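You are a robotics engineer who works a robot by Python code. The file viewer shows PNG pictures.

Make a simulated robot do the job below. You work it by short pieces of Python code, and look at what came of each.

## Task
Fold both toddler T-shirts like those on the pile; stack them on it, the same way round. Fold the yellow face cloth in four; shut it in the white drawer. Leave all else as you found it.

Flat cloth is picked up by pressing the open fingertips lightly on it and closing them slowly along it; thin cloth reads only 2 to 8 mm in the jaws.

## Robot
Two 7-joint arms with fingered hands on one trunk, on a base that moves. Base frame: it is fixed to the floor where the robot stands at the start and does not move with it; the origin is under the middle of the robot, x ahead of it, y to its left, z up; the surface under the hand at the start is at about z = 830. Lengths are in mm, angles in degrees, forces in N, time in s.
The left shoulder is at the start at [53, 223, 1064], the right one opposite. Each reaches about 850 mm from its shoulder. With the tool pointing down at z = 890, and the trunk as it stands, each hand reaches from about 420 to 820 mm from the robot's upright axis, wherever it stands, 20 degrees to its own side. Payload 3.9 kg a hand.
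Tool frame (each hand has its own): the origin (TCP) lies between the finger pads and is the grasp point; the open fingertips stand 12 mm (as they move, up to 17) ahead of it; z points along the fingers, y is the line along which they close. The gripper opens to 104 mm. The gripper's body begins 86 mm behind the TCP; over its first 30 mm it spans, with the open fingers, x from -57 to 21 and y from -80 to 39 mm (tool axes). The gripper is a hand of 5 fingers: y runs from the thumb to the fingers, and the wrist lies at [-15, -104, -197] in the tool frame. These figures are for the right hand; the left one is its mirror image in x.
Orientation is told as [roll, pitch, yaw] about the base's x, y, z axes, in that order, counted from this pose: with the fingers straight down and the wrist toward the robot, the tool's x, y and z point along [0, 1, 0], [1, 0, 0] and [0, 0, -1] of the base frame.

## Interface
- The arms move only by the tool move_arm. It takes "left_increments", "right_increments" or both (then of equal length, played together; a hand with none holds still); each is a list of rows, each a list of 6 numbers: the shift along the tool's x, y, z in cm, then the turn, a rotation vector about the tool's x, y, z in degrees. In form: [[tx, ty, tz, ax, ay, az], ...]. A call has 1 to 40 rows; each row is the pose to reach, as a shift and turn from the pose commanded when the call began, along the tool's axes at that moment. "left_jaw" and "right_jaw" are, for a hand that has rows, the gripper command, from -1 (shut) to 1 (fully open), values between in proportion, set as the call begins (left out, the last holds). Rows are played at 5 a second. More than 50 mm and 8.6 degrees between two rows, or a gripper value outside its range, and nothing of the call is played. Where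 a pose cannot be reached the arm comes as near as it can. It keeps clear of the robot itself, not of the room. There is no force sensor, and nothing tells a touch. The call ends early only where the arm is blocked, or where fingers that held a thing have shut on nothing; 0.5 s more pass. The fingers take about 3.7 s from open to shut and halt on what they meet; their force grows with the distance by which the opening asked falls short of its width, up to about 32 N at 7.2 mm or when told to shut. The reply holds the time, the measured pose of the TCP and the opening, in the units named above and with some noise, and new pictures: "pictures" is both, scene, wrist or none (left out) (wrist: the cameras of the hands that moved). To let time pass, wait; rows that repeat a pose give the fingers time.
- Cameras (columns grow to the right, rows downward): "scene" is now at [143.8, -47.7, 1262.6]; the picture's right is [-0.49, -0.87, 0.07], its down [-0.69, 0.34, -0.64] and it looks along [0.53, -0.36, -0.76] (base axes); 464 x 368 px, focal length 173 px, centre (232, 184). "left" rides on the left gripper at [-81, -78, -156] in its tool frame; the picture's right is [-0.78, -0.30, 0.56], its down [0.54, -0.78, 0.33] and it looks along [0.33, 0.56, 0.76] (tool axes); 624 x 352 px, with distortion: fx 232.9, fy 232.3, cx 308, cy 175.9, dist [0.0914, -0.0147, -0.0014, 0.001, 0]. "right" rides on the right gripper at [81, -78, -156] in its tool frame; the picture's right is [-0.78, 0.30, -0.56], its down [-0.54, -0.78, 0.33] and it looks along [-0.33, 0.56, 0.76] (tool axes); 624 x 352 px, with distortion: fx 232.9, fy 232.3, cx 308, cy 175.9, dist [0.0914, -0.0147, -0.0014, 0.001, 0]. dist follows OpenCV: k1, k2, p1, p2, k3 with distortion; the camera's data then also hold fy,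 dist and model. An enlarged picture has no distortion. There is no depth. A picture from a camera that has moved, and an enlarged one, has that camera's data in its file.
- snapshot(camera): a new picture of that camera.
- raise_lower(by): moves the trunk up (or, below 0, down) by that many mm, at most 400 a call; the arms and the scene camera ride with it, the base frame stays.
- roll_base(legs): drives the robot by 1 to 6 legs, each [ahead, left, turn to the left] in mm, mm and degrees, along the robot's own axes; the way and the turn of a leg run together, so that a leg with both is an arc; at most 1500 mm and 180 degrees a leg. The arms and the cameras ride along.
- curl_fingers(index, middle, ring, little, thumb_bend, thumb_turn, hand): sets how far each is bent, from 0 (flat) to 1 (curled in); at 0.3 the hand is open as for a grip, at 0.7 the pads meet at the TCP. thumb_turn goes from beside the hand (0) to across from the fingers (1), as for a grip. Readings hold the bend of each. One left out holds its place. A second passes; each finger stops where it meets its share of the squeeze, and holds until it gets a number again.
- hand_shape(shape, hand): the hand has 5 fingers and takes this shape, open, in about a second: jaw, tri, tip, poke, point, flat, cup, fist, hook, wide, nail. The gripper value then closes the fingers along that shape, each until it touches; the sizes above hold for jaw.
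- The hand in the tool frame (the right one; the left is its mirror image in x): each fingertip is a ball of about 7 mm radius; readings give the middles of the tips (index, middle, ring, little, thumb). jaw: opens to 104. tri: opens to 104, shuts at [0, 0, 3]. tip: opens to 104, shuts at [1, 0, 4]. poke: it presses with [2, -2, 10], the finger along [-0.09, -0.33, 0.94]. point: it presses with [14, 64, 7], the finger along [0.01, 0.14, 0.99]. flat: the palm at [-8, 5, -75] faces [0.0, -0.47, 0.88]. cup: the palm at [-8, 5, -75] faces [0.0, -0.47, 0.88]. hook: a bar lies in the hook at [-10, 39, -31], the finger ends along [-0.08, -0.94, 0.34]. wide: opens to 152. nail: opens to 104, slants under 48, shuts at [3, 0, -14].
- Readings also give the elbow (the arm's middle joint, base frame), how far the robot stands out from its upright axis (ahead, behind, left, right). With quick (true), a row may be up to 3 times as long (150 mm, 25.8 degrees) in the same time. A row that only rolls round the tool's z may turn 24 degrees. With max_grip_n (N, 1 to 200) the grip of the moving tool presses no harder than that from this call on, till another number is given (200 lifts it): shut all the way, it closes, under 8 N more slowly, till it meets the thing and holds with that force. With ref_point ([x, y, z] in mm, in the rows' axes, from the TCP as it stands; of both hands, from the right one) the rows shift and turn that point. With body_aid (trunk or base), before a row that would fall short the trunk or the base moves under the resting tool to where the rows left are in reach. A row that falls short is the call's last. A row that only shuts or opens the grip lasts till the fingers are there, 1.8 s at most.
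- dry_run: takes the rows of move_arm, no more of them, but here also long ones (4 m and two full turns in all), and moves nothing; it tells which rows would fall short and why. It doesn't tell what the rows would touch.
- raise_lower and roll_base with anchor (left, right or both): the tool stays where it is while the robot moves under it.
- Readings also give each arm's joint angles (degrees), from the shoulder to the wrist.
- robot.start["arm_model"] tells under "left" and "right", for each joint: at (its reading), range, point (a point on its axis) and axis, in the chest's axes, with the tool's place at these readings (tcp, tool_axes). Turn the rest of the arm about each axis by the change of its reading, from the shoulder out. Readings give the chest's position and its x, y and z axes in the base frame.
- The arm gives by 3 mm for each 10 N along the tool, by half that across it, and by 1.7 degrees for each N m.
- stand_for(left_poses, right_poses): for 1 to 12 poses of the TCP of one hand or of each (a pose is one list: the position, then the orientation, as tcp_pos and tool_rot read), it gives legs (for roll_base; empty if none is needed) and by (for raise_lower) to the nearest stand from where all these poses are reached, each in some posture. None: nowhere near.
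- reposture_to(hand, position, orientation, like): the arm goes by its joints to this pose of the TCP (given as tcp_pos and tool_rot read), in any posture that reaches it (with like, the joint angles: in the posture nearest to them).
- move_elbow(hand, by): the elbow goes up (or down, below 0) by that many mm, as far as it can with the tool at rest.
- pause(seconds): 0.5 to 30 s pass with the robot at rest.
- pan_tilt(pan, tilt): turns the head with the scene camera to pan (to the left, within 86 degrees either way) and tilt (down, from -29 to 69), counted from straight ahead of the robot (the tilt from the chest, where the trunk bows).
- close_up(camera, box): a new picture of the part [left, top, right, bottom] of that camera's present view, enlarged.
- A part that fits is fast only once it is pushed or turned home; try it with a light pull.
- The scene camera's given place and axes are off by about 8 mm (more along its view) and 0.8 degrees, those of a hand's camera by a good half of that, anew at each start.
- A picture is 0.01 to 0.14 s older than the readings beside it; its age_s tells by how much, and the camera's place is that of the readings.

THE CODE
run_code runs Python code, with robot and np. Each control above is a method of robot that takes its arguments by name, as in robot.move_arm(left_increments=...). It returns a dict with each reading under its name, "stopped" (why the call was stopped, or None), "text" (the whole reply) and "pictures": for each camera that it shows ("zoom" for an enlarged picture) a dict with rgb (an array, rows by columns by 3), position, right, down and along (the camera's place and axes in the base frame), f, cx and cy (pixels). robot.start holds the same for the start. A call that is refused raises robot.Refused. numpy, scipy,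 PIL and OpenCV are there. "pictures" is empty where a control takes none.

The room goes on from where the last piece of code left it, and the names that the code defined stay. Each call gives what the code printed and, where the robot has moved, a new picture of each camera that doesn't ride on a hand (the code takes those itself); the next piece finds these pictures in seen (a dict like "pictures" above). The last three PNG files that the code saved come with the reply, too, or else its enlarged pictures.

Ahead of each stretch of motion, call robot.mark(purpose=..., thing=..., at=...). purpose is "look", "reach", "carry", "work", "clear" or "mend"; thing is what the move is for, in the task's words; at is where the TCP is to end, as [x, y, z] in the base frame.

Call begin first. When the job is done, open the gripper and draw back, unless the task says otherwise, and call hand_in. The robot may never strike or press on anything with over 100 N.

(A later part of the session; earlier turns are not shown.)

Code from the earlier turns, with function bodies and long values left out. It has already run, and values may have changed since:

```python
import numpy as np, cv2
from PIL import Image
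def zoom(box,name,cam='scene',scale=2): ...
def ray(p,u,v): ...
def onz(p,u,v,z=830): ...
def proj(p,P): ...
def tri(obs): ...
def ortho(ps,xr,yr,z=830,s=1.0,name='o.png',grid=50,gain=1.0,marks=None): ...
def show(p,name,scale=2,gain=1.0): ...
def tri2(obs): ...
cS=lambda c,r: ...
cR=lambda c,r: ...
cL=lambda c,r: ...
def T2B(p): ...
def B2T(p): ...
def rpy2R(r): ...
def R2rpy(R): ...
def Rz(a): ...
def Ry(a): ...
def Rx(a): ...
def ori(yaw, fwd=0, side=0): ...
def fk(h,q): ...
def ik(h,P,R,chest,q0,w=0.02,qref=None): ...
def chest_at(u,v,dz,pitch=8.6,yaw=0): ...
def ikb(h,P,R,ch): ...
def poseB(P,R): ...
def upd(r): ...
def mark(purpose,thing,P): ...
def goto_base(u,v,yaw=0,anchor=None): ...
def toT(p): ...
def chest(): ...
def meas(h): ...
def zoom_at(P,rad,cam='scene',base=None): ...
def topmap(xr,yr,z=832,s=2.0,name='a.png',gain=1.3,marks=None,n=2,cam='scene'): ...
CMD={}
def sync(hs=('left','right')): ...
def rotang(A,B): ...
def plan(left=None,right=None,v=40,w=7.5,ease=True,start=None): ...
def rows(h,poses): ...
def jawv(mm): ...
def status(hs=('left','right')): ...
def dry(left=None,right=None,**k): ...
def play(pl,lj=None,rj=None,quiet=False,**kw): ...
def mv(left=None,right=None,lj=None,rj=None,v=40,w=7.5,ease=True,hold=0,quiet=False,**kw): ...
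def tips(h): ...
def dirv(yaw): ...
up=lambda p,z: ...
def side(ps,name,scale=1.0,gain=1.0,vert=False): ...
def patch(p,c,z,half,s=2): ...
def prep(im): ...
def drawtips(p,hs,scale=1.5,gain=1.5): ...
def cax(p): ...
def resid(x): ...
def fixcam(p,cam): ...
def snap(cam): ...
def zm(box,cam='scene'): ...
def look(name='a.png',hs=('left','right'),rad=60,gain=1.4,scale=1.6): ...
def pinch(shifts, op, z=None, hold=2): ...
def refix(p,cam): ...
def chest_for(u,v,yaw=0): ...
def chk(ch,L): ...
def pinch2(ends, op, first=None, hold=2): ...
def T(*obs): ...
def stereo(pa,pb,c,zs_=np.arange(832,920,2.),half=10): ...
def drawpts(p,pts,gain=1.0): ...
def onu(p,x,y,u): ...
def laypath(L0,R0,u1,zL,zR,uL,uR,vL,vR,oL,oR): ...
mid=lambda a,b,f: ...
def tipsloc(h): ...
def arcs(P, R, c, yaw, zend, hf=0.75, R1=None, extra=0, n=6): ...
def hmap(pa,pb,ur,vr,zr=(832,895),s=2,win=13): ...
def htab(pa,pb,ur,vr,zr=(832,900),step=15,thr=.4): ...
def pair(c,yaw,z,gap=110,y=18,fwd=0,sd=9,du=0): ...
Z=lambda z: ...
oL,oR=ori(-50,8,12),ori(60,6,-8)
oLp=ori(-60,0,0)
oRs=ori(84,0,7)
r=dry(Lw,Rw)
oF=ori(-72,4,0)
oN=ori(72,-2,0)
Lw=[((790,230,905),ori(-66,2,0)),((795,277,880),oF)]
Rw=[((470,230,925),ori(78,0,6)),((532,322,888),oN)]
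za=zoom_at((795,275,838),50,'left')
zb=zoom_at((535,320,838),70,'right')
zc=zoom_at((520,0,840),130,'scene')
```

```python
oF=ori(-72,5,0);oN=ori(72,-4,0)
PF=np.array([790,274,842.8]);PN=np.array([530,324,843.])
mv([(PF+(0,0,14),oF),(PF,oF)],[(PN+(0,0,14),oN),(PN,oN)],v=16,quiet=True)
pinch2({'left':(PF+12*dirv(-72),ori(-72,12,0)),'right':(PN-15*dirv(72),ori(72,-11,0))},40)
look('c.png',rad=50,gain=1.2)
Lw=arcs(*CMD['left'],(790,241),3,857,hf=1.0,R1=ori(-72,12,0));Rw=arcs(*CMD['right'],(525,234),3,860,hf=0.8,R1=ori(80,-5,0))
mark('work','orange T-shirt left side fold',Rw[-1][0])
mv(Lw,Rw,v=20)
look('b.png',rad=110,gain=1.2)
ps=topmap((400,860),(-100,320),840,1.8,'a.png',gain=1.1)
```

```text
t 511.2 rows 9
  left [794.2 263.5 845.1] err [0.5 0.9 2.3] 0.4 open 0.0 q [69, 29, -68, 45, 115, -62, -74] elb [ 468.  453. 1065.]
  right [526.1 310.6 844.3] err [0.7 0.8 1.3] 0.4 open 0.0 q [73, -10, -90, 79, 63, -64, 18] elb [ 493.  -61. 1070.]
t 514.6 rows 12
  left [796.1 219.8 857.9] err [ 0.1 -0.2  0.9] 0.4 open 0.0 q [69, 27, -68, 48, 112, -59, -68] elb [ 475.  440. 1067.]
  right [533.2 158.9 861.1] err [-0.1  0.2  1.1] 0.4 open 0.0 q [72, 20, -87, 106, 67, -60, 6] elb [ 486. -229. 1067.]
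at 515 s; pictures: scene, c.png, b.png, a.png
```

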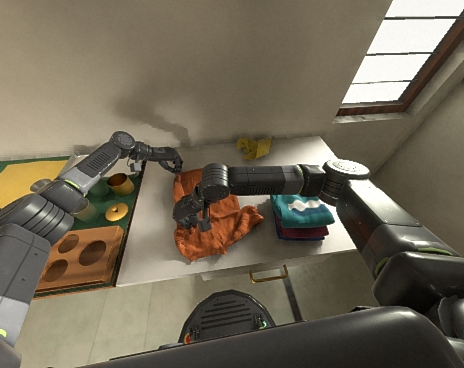

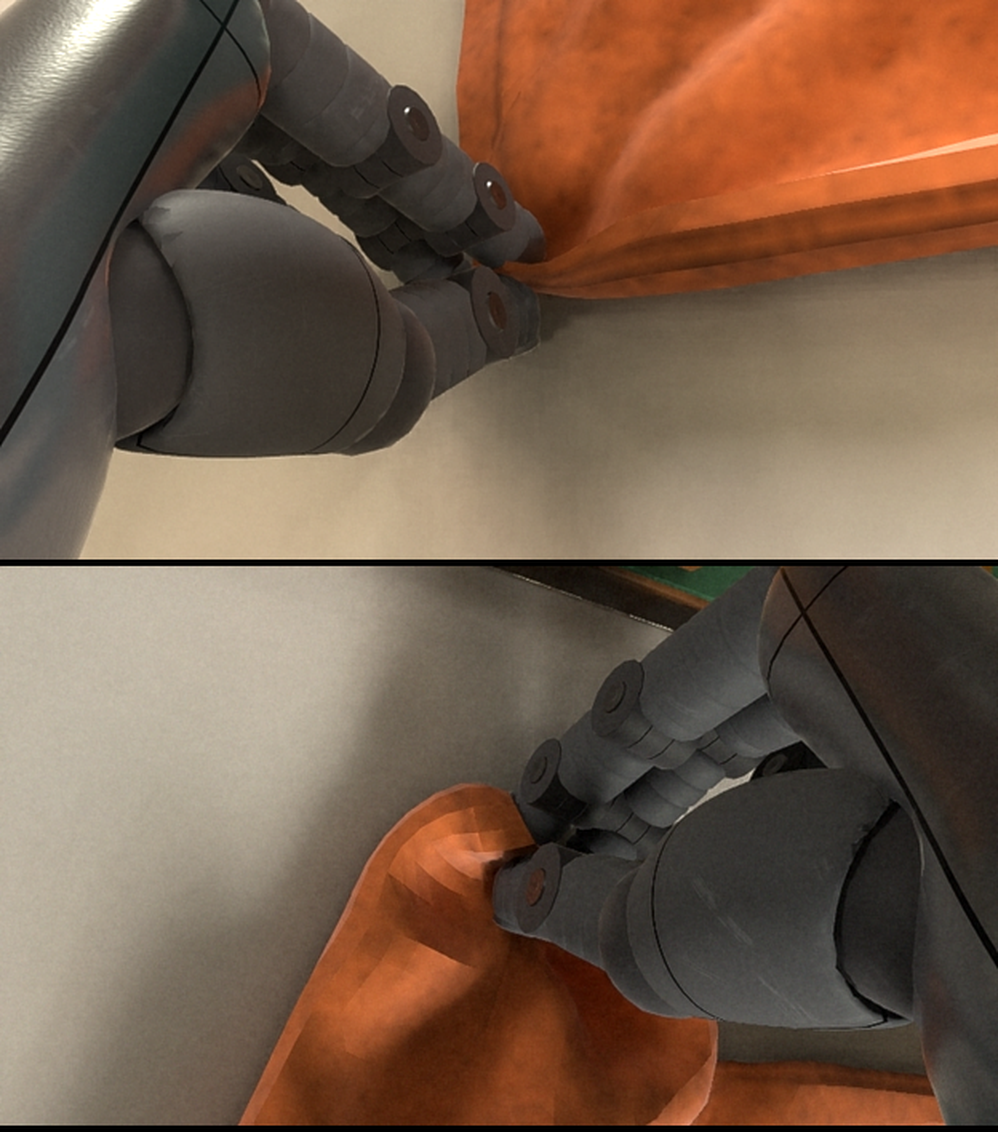

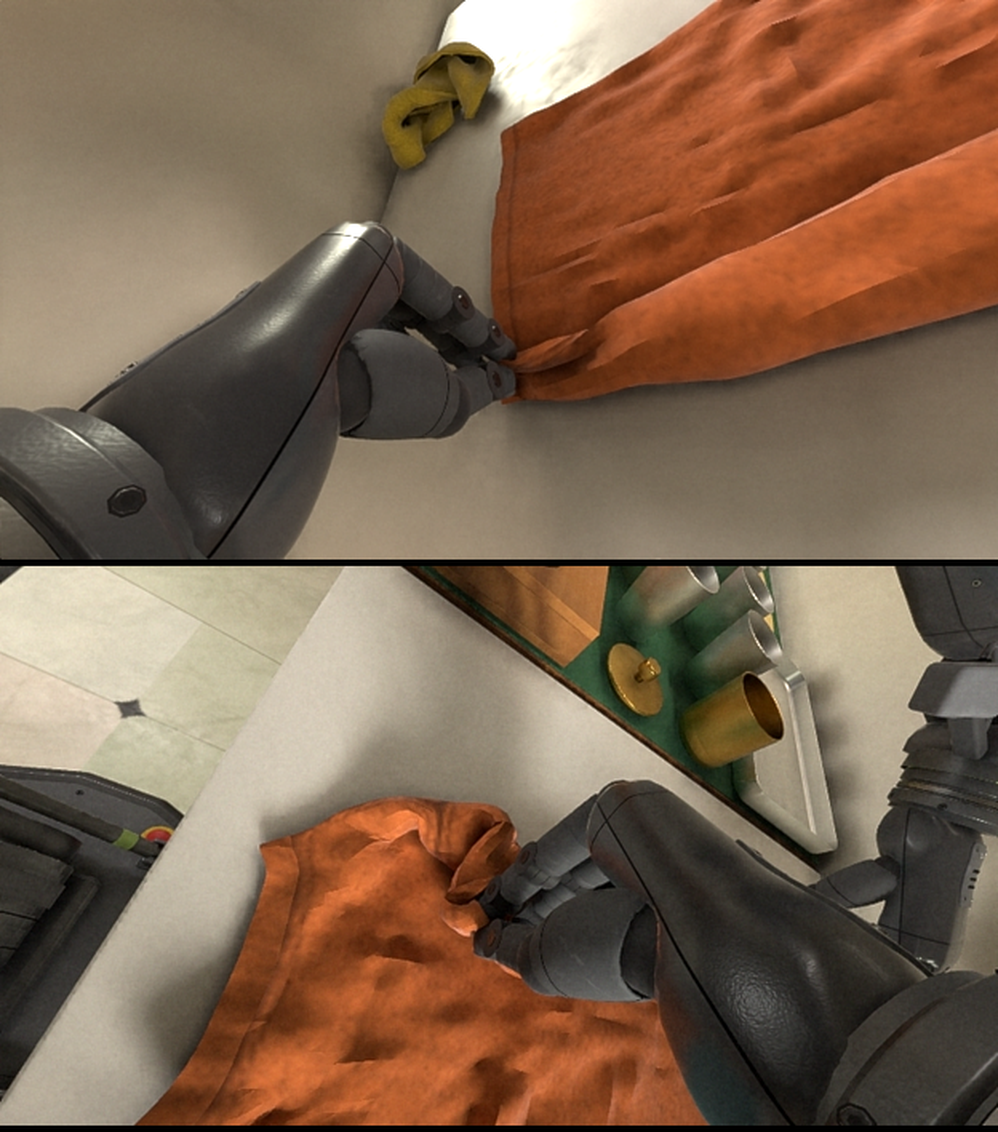

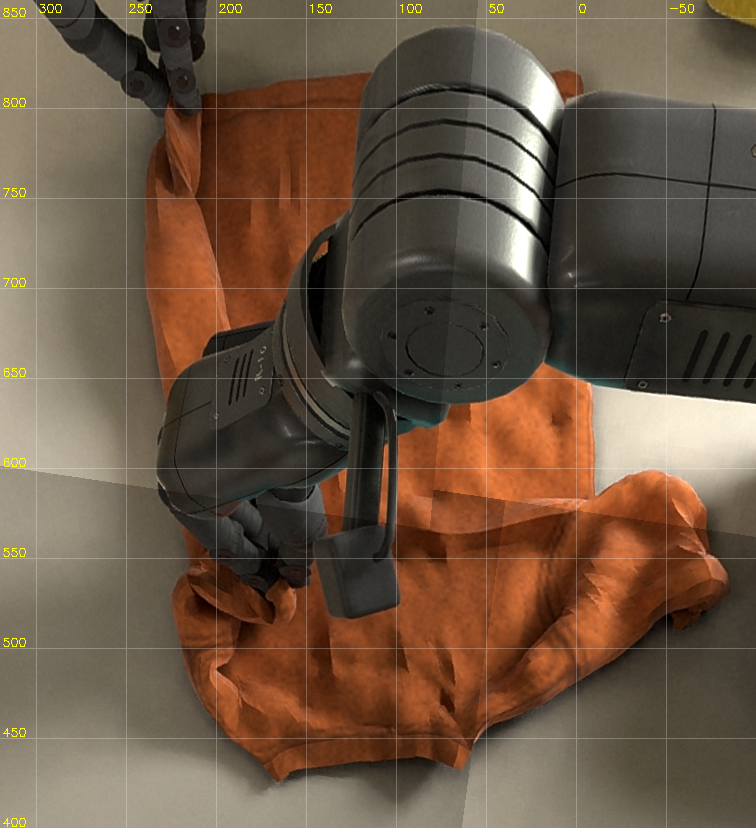

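```python
oL,oR=CMD['left'][1],CMD['right'][1]
mv([((796,207,864),oL),((797,192,858),oL)],[((534,135,872),oR),((536,112,860),oR)],v=12,quiet=True)
ps=topmap((400,860),(-100,320),840,1.8,'c.png',gain=1.1)
play({'left':[CMD['left']]*3,'right':[CMD['right']]*3},lj=30,rj=30,quiet=True)
Lw=[((797,172,855),oL),((797,150,854),oL),((785,165,910),ori(-72,5,0))]
Rw=[((534,85,857),oR),((532,55,856),oR),((535,20,915),ori(76,0,0))]
mark('clear','orange T-shirt',Rw[2][0])
mv(Lw,Rw,v=18)
look('b.png',rad=150,gain=1.2)
ps=topmap((400,860),(-100,320),840,1.8,'a.png',gain=1.1)
```

```text
t 521.2 rows 8
  left [784.9 163.5 910.6] err [-0.1 -1.5  0.6] 0.3 open 30.3 q [79, 25, -78, 58, 106, -58, -49] elb [ 493.  428. 1109.]
  right [535.4  19.3 915.8] err [ 0.4 -0.7  0.8] 0.2 open 30.3 q [74, 48, -81, 122, 80, -56, -4] elb [ 413. -368. 1104.]
at 521 s; pictures: scene, c.png, b.png, a.png
```

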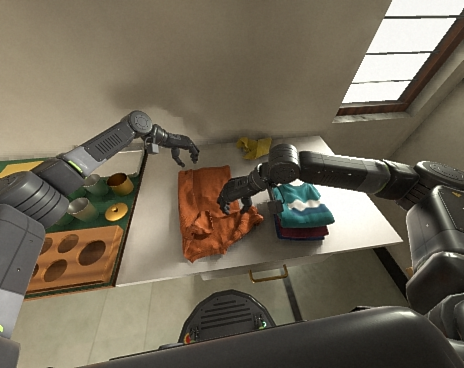

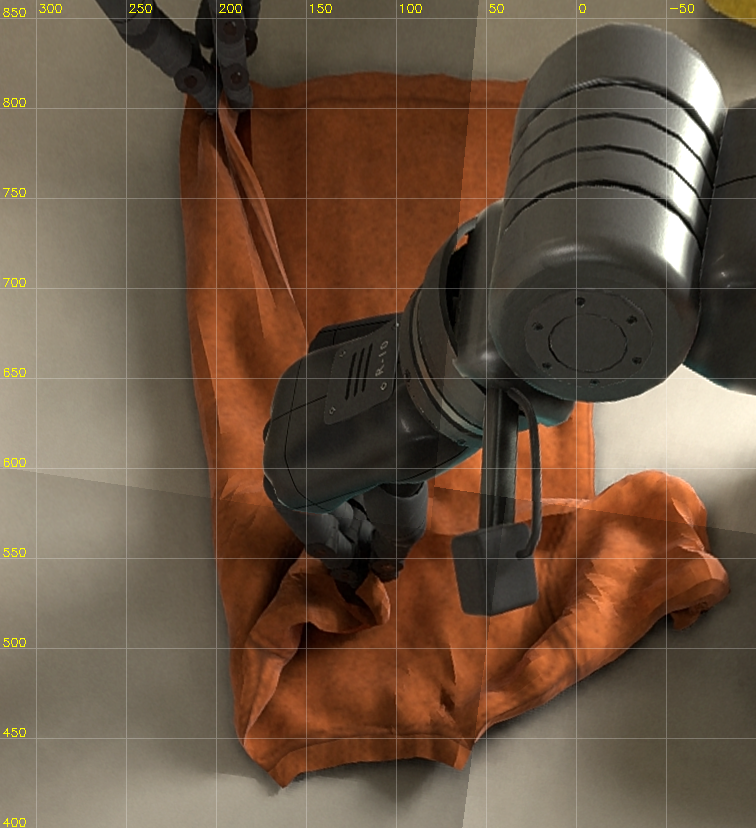

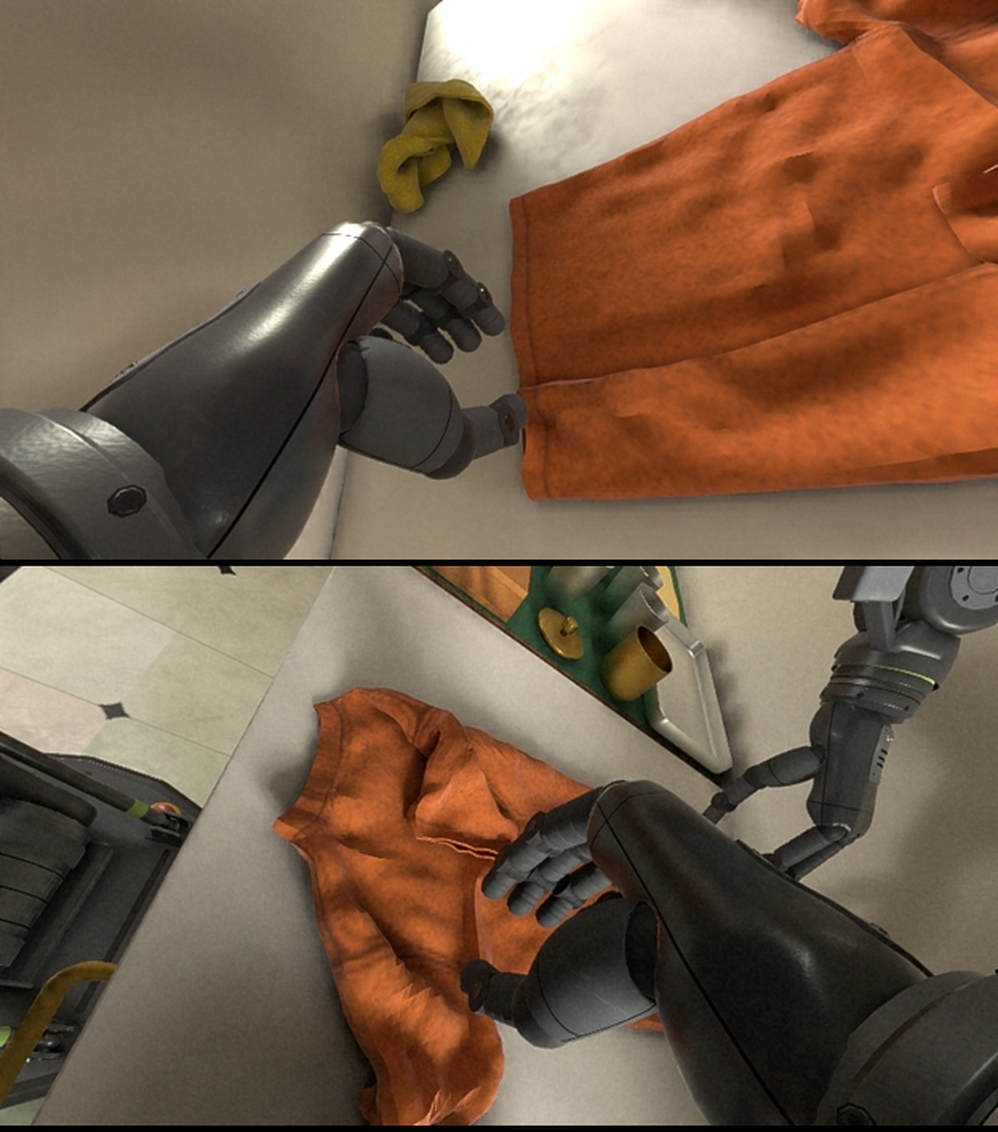

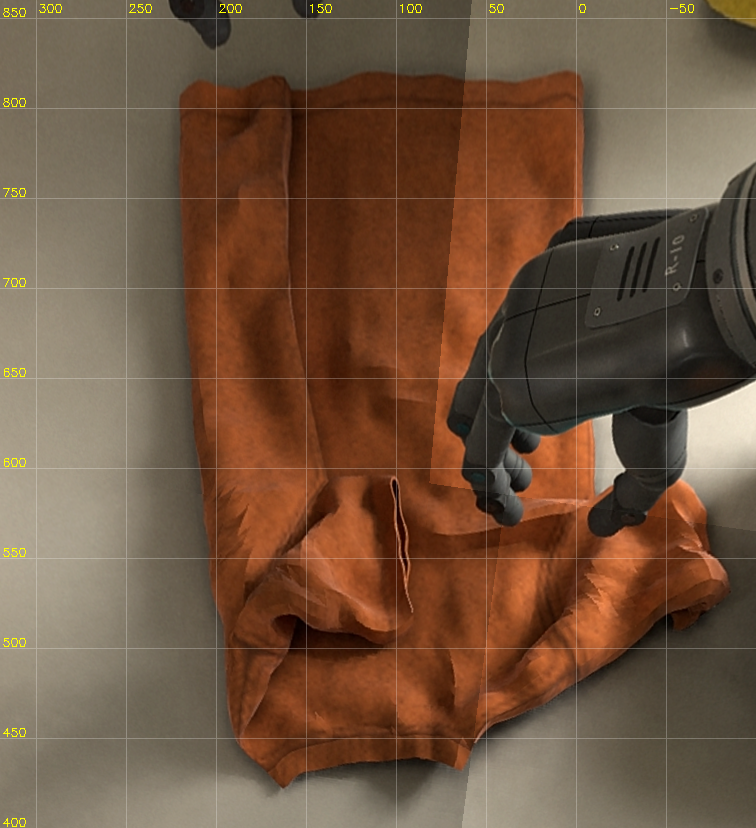

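```python
oF=ori(76,5,0);oN=ori(-75,-3,0)
z0=zoom_at((545,-55,845),60,'right')
mark('reach','orange T-shirt right side',(540,-55,895))
Rw=[((650,-45,930),ori(76,2,0)),((770,-15,910),oF),((795,10,882),oF)]
Lw=[((670,185,935),ori(-72,2,0)),((560,90,935),oN),((535,-45,900),oN)]
mv(Lw,Rw,lj=44,rj=34,v=35)
za=zoom_at((545,-55,845),60,'left');zb=zoom_at((795,10,838),50,'right')
ortho([za],(480,610),(-120,10),845,4,'a.png',gain=1.1);ortho([zb],(730,860),(-50,80),838,4,'c.png',gain=1.2)
side([np.array(Image.open('a.png').convert('RGB')),np.array(Image.open('c.png').convert('RGB'))],'a.png',1,1)
side([z0,za],'b.png',1.6,1.1,True)
zc=zoom_at((545,-55,845),60,'scene');show(zc,'c.png',2,1.1)
print(tips('left').round(),tips('right').round())
```

```text
t 524.5 rows 13
  left [534.7 -46.4 899.8] err [-0.3 -1.4 -0.2] 0.2 open 42.9 q [81, 11, -91, 102, 67, -57, 20] elb [ 513.  352. 1114.]
  right [795.1   9.3 882. ] err [ 0.1 -0.7  0. ] 0.2 open 33.3 q [75, 18, -71, 45, 105, -63, -61] elb [ 496. -221. 1090.]
[[536. -75. 894.]
 [552. -71. 894.]
 [568. -67. 898.]
 [585. -66. 911.]
 [527. -18. 898.]] [[795.  34. 880.]
 [812.  30. 880.]
 [828.  25. 884.]
 [843.  23. 897.]
 [789. -14. 877.]]
at 524 s; pictures: scene, a.png, b.png, c.png
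```

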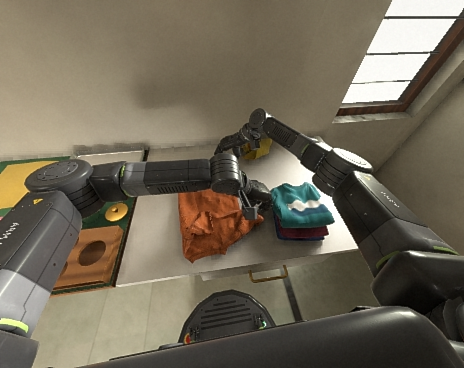

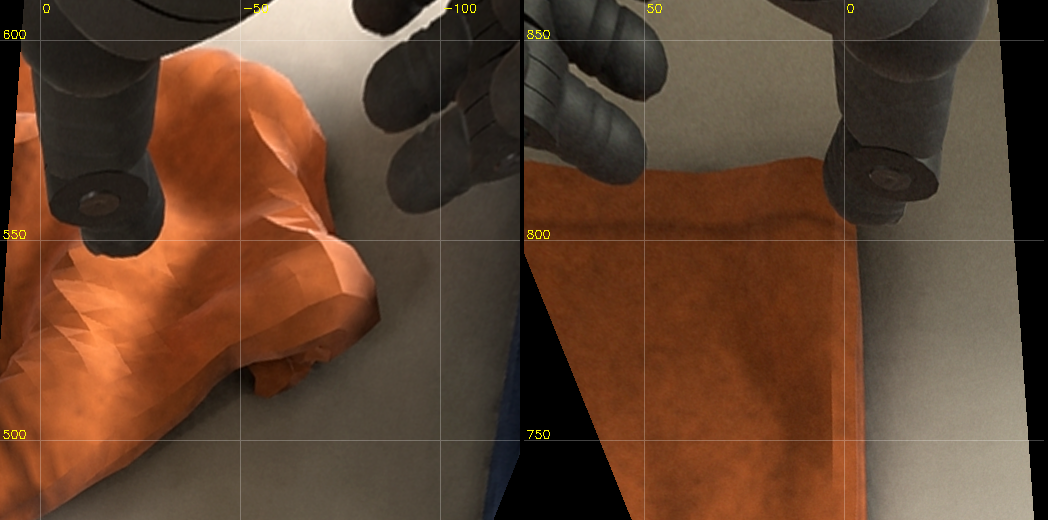

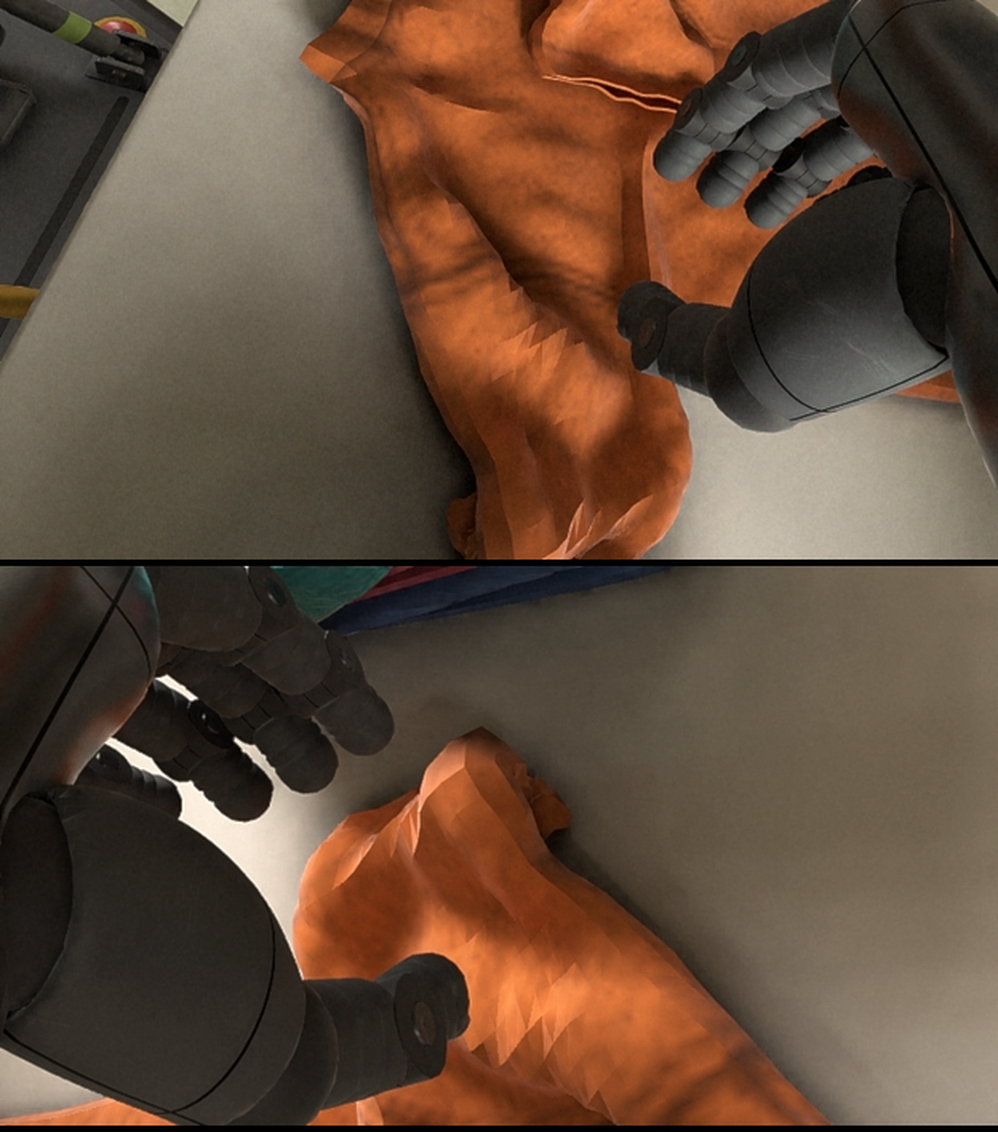

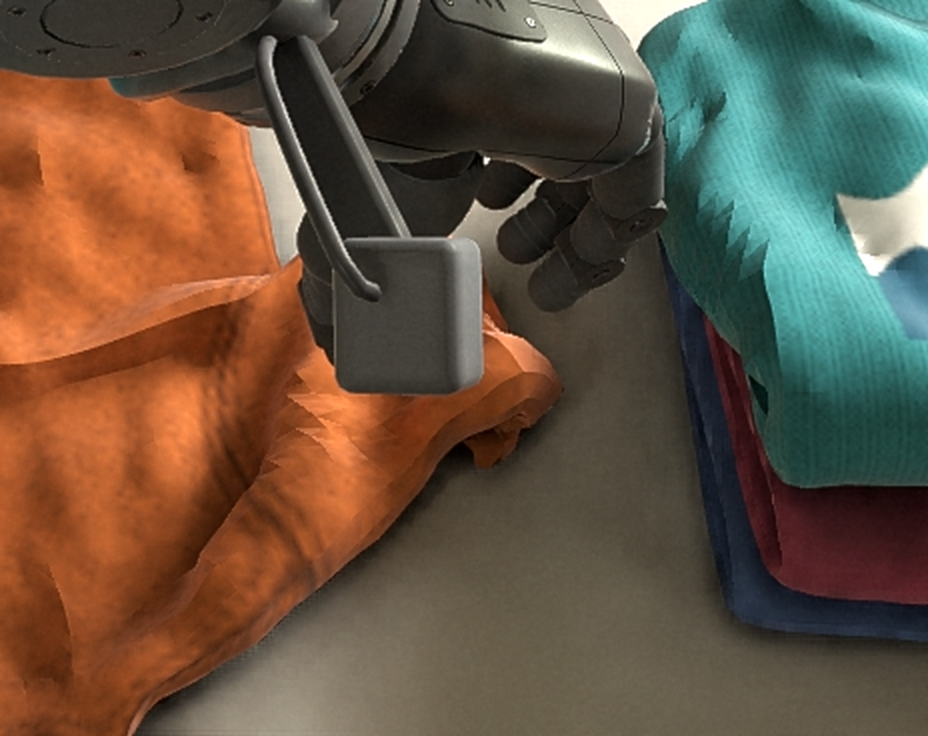

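```python
oF=ori(76,5,0);oN=ori(-75,-5,0)
PF=np.array([794,10,842.8]);PN=np.array([531,-66,843.5])
mv([(PN+(0,-2,25),oN),(PN,oN)],[(PF+(0,0,18),oF),(PF,oF)],lj=40,v=16,quiet=True,hold=1)
print(tips('left')[[0,1,4]].round(1),tips('right')[[0,1,4]].round(1))
pinch2({'right':(PF+12*dirv(76),ori(76,12,0)),'left':(PN-15*dirv(-75),ori(-75,-12,0))},40)
look('c.png',rad=50,gain=1.2)
Rw=arcs(*CMD['right'],(790,51),3,857,hf=1.0,R1=ori(76,12,0));Lw=arcs(*CMD['left'],(527,26),3,866,hf=0.8,R1=ori(-80,-5,0))
mark('work','orange T-shirt right side fold',Lw[-1][0])
mv(Lw,Rw,v=20)
look('b.png',rad=110,gain=1.2)
ps=topmap((400,860),(-60,280),840,1.8,'a.png',gain=1.1)
```

```text
[[532.7 -95.5 838.4]
 [548.7 -91.9 838.7]
 [523.3 -39.9 843.7]] [[794.7  34.6 843.2]
 [811.5  29.8 843.3]
 [788.6 -14.2 840.4]]
t 528.4 rows 9
  right [797.7  20.2 844.8] err [ 0.8 -1.4  2. ] 0.1 open 0.0 q [69, 16, -66, 40, 108, -60, -70] elb [ 489. -210. 1059.]
  left [526.7 -53.  844.5] err [-0.4 -1.5  1. ] 0.2 open 0.0 q [78, 4, -96, 94, 68, -61, 18] elb [ 511.  311. 1095.]
t 532.4 rows 12
  left [518.9 102.9 867. ] err [-0.1 -0.2  1. ] 0.2 open 0.0 q [78, 36, -93, 118, 71, -53, 4] elb [ 461.  487. 1104.]
  right [794.4  81.  857.9] err [0.6 0.1 0.9] 0.2 open 0.0 q [71, 11, -69, 42, 107, -56, -64] elb [ 497. -184. 1066.]
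at 532 s; pictures: scene, c.png, b.png, a.png
```

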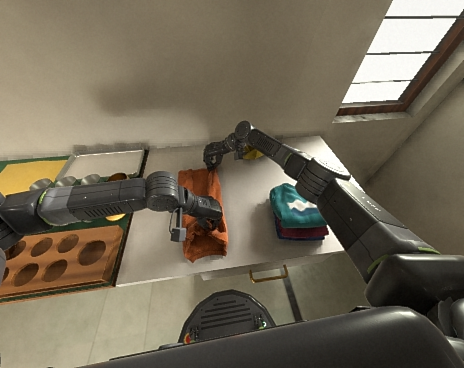

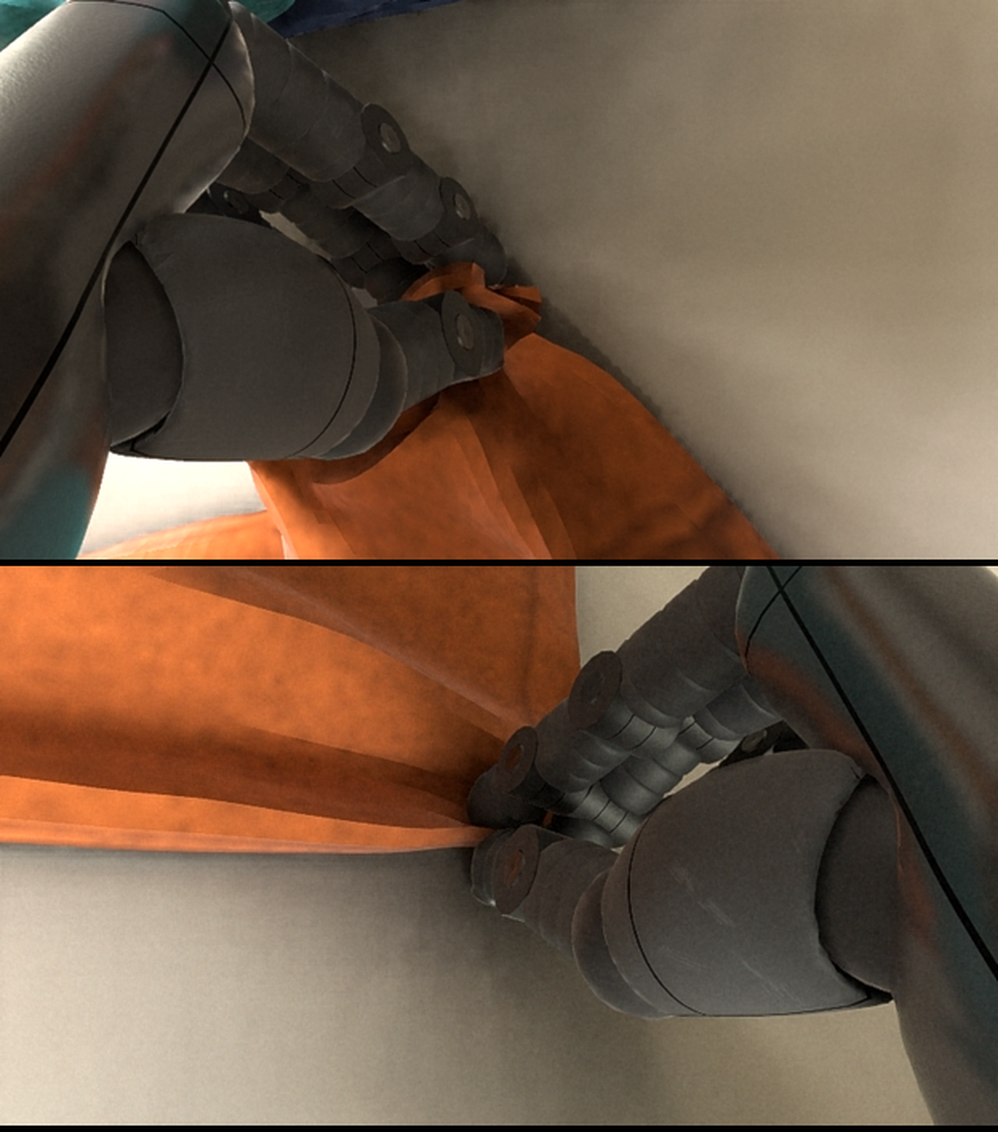

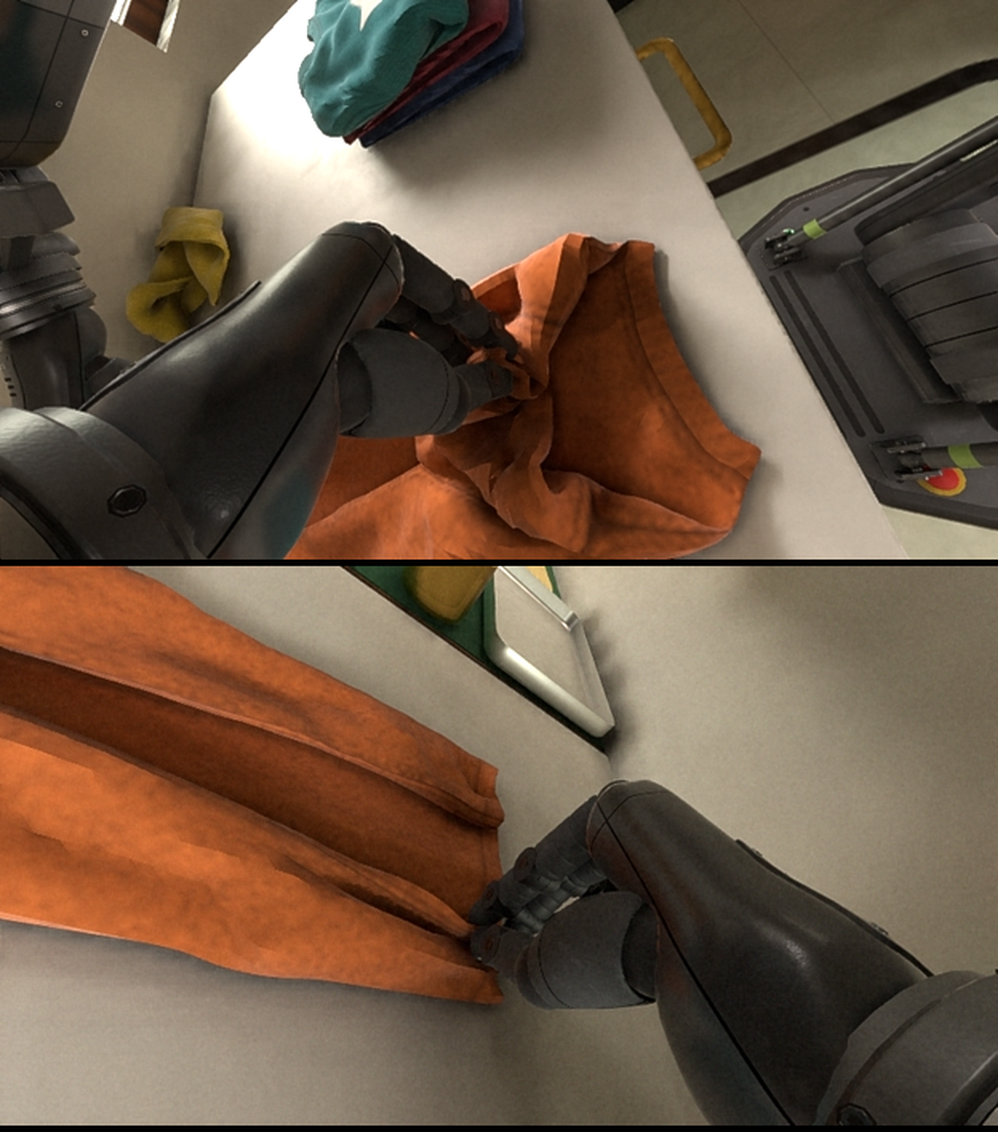

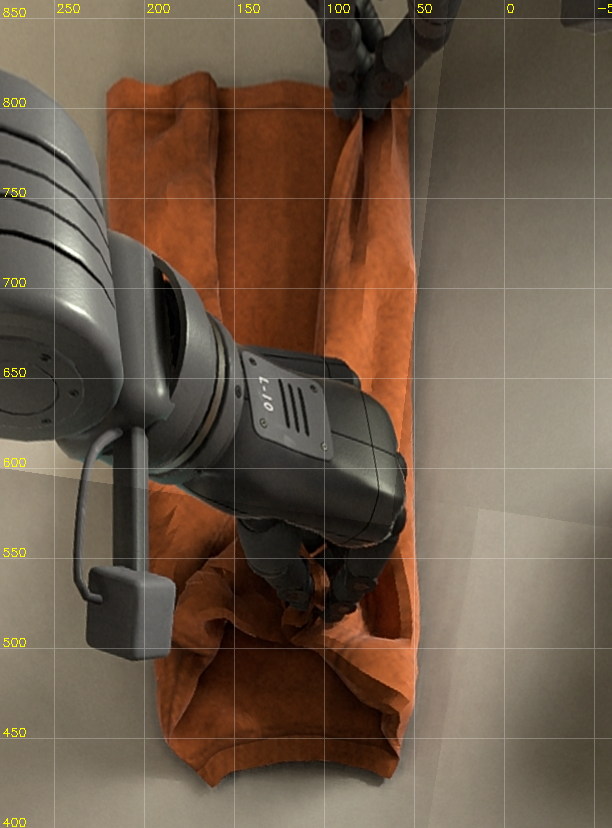

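```python
oL,oR=CMD['left'][1],CMD['right'][1]
mark('clear','orange T-shirt',(520,190,915))
play({'left':[CMD['left']]*3,'right':[CMD['right']]*3},lj=30,rj=30,quiet=True)
Lw=[((521,130,864),oL),((524,162,864),oL),((525,190,915),ori(-68,0,-2))]
Rw=[((794,103,854),oR),((794,126,853),oR),((775,110,910),ori(66,6,2))]
mv(Lw,Rw,v=18,quiet=True)
mark('reach','orange T-shirt collar corners',(452,66,880))
goto_base(112,100);sync()
oL=ori(-27,11,-9);oR=ori(27,11,9)
PL=np.array([458,174,846.]);PR=np.array([458,66,846.])
Lw=[((462,195,915),ori(-48,6,-4)),(PL+(0,3,42),oL)]
Rw=[((590,55,930),ori(48,8,5)),(PR+(0,-2,42),oR)]
mv(Lw,Rw,lj=40,rj=40,v=35)
print(tips('left').round(1),tips('right').round(1))
za=zoom_at((460,150,838),80,'left');zb=zoom_at((460,90,838),80,'right')
side([za,zb],'b.png',1.6,1.1,True)
ortho([za],(390,530),(20,220),840,3,'a.png',gain=1.1);ortho([zb],(390,530),(20,220),840,3,'c.png',gain=1.1)
side([np.array(Image.open('a.png').convert('RGB')),np.array(Image.open('c.png').convert('RGB'))],'c.png',1,1,True)
ps=topmap((400,860),(-20,280),840,1.8,'a.png',gain=1.1)
```

```text
base [115. 100.   0.] 0.3 None
t 541.5 rows 10
  left [457.4 176.9 887.9] err [-0.6 -0.1 -0.1] 0.2 open 40.2 q [57, 55, -82, 140, 21, -60, 69] elb [ 304.  579. 1059.]
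  right [457.3  63.3 887.9] err [-0.7 -0.7 -0.1] 0.2 open 38.7 q [58, 46, -84, 139, 19, -67, 72] elb [ 338. -343. 1040.]
[[478.7 159.5 889.6]
 [486.2 173.3 889.1]
 [496.1 188.4 889.1]
 [501.4 203.4 898.7]
 [432.6 189.4 879.2]] [[477.7  81.4 890.4]
 [485.6  66.1 887.5]
 [495.2  51.5 889. ]
 [501.8  36.3 898.5]
 [433.   51.4 879.2]]
at 542 s; pictures: scene, b.png, c.png, a.png
```

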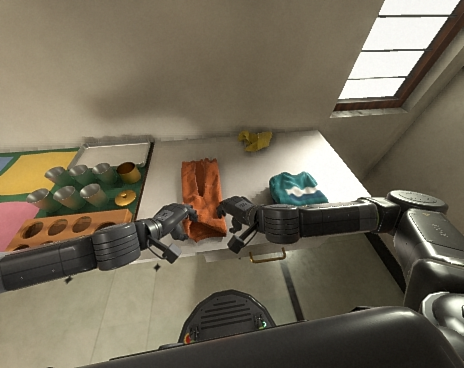

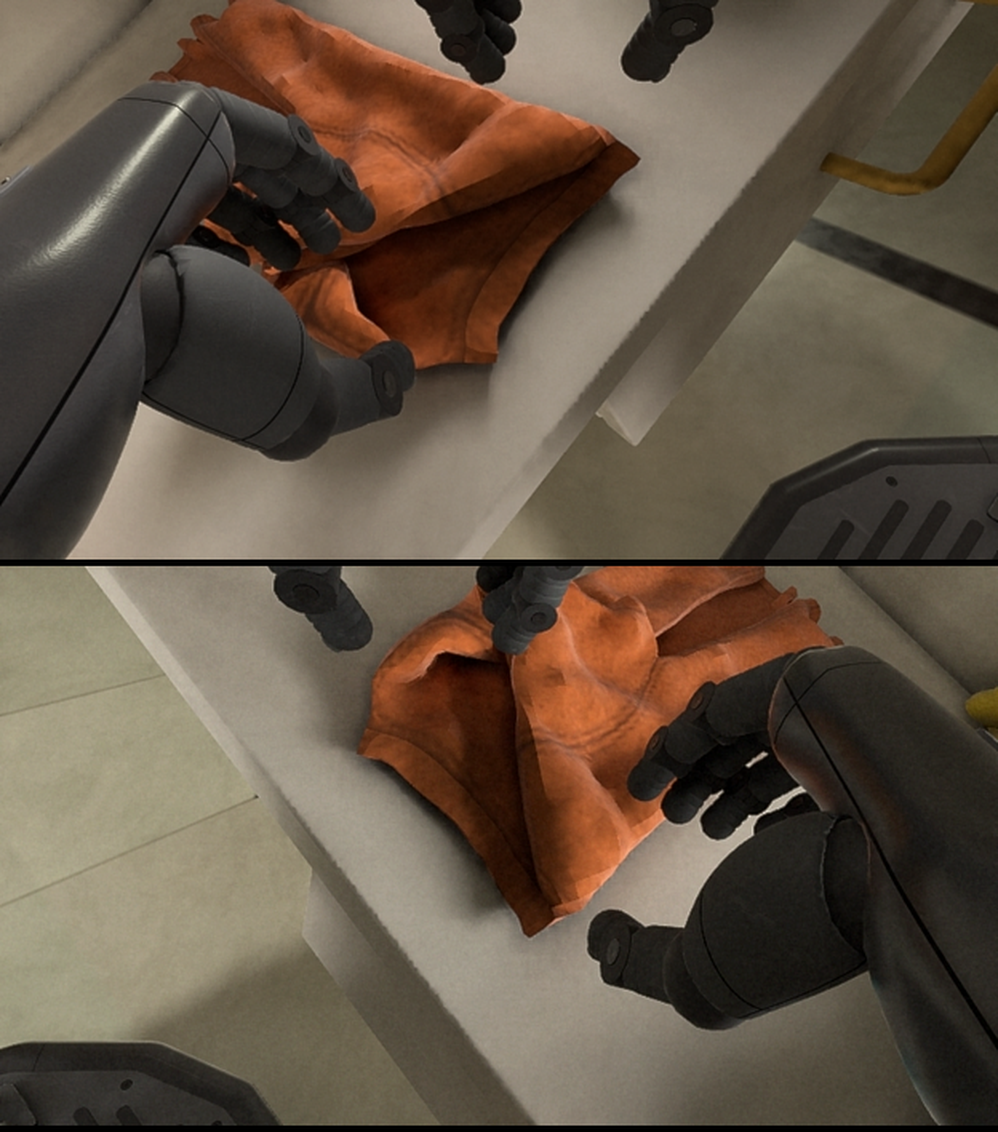

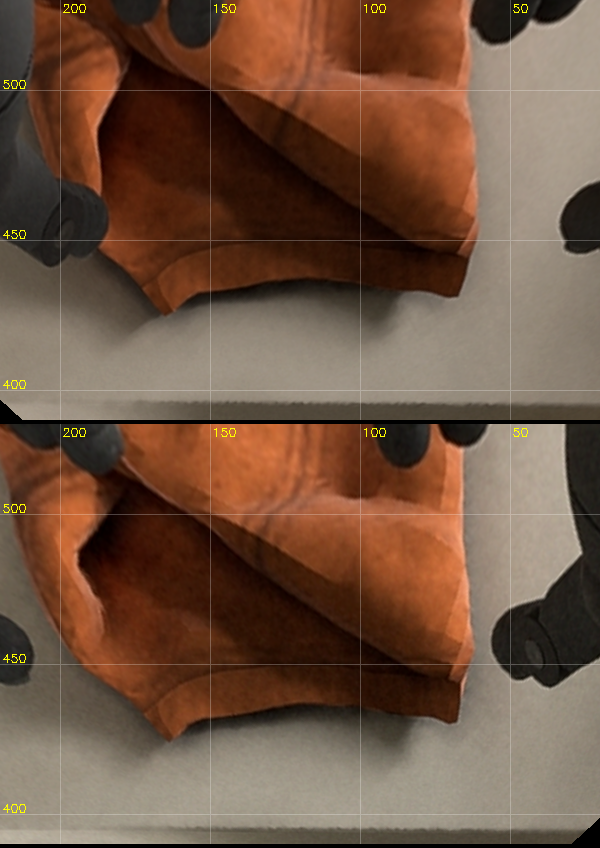

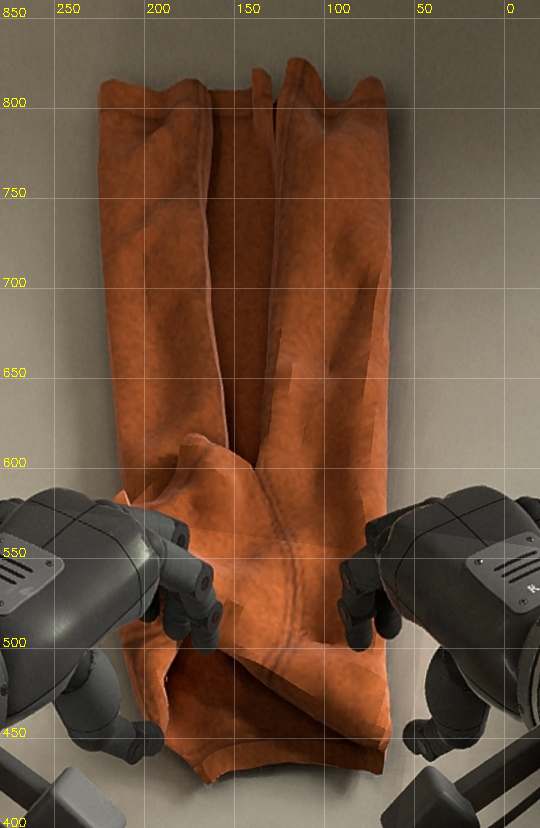

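```python
for yw in (16,20,24,27):
    oL=ori(-yw,11,-11);oR=ori(yw,11,11)
    PL=np.array([460,183,846.3]);PR=np.array([447,79,846.3])
    r=dry([(PL,oL)],[(PR,oR)])
    if 'every row' in r['text']: break
print(yw,r['text'][:60])
mv([(PL+(0,0,16),oL),(PL,oL)],[(PR+(0,0,16),oR),(PR,oR)],v=16,hold=1)
tl,tr=tips('left'),tips('right');print(tl[[0,1,4]].round(1),tr[[0,1,4]].round(1))
assert tl[4,2]<841.5 and tr[4,2]<841.5
pinch2({'left':(PL+14*dirv(-yw)+(0,0,-1),ori(-yw,13,-11)),'right':(PR+14*dirv(yw)+(0,0,-1),ori(yw,13,11))},39)
look('c.png',rad=60,gain=1.2)
a,b=CMD['left'][0],CMD['right'][0]
oL2=ori(-24,0,-10);oR2=ori(24,0,10)
path=[(468,880),(502,940),(562,982),(635,992),(705,972),(752,925),(771,878)]
Rw=[((u,b[1]+6*i/6,z),mid(CMD['right'][1],oR2,(i+1)/7)) for i,(u,z) in enumerate(path)]
Lw=[((u+12*np.cos(np.pi*(i+.5)/6.5),a[1]+3+6*i/6,z-11*np.sin(np.pi*(i+.5)/6.5)),mid(CMD['left'][1],oL2,(i+1)/7)) for i,(u,z) in enumerate(path)]
r=dry(Lw,Rw);print(r['text'][:60])
if 'every row' in r['text']:
    mark('work','orange T-shirt half fold',Rw[-1][0])
    mv(Lw,Rw,v=24)
look('b.png',rad=130,gain=1.2)
ps=topmap((500,900),(0,280),840,2,'a.png',gain=1.2)
```

```text
dry 2 every row is in reach
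left fingertips at the last pose, as now bent (base frame): [[512.0, 16.0, 849.0], [522.0, 30.0, 847.0], [532.0, 44.0, 847.0], [541.0, 58.0, 856.0], [471.0, 51.0, 838.0]]
right fingertips at the last pose, as now bent (base frame): [[477.0, -54.0, 849.0], [477.0, -70.0, 846.0], [477.0, -88.0, 846.0], [476.0, -105.0, 855.0], [422.0, -58.0, 838.0]]
16 every row is in reach
left fingertips at the last pose, as n
t 542.7 rows 5
  left [458.6 184.  847.7] err [-1.4  1.   1.4] 0.2 open 40.5 q [48, 52, -84, 138, 7, -65, 81] elb [ 292.  570. 1028.]
  right [445.4  78.1 847.9] err [-1.6 -0.9  1.6] 0.3 open 38.7 q [48, 39, -86, 136, 4, -76, 82] elb [ 329. -313.  992.]
[[482.9 170.9 849.5]
 [487.6 185.9 848.5]
 [431.8 191.3 839. ]] [[468.8  92.2 850.5]
 [473.8  75.9 847. ]
 [421.   71.4 839.9]]
t 545.0 rows 8
  left [473.1 179.7 847. ] err [-0.4  0.5  1.7] 0.2 open 0.0 q [48, 52, -83, 136, 5, -64, 81] elb [ 294.  568. 1024.]
  right [460.   82.4 847.3] err [-0.5 -0.4  2. ] 0.3 open 0.0 q [49, 38, -86, 134, 2, -75, 83] elb [ 333. -311.  991.]
dry 13 every row is in reach
left fingertips at the last pose, as now bent (base frame): [[777.0, -56.0, 876.0], [789.0, -46.0, 872.0], [798.0, -28.0, 874.0], [810.0, -17.0, 883.0], [778.0, -48.0, 877.0]]
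right fingertips at the last pose, as now bent (base frame): [[765.0, -141.0, 875.0], [767.0, -155.0, 872.0], [764.0, -175.0, 872.0], [768.0, -191.0, 883.0], [751.0, -147.0, 875.0]]
every row is in reach
left fingertips at the last pose, as n
t 550.6 rows 20
  left [759.2 188.5 878.7] err [0.2 0.4 0.7] 0.4 open 0.0 q [74, 25, -75, 64, 72, -50, 17] elb [ 427.  442. 1085.]
  right [770.6  88.8 878. ] err [-0.4 -0.   0. ] 0.3 open 0.0 q [73, 12, -72, 54, 65, -52, 19] elb [ 444. -175. 1078.]
at 551 s; pictures: scene, c.png, b.png, a.png
```

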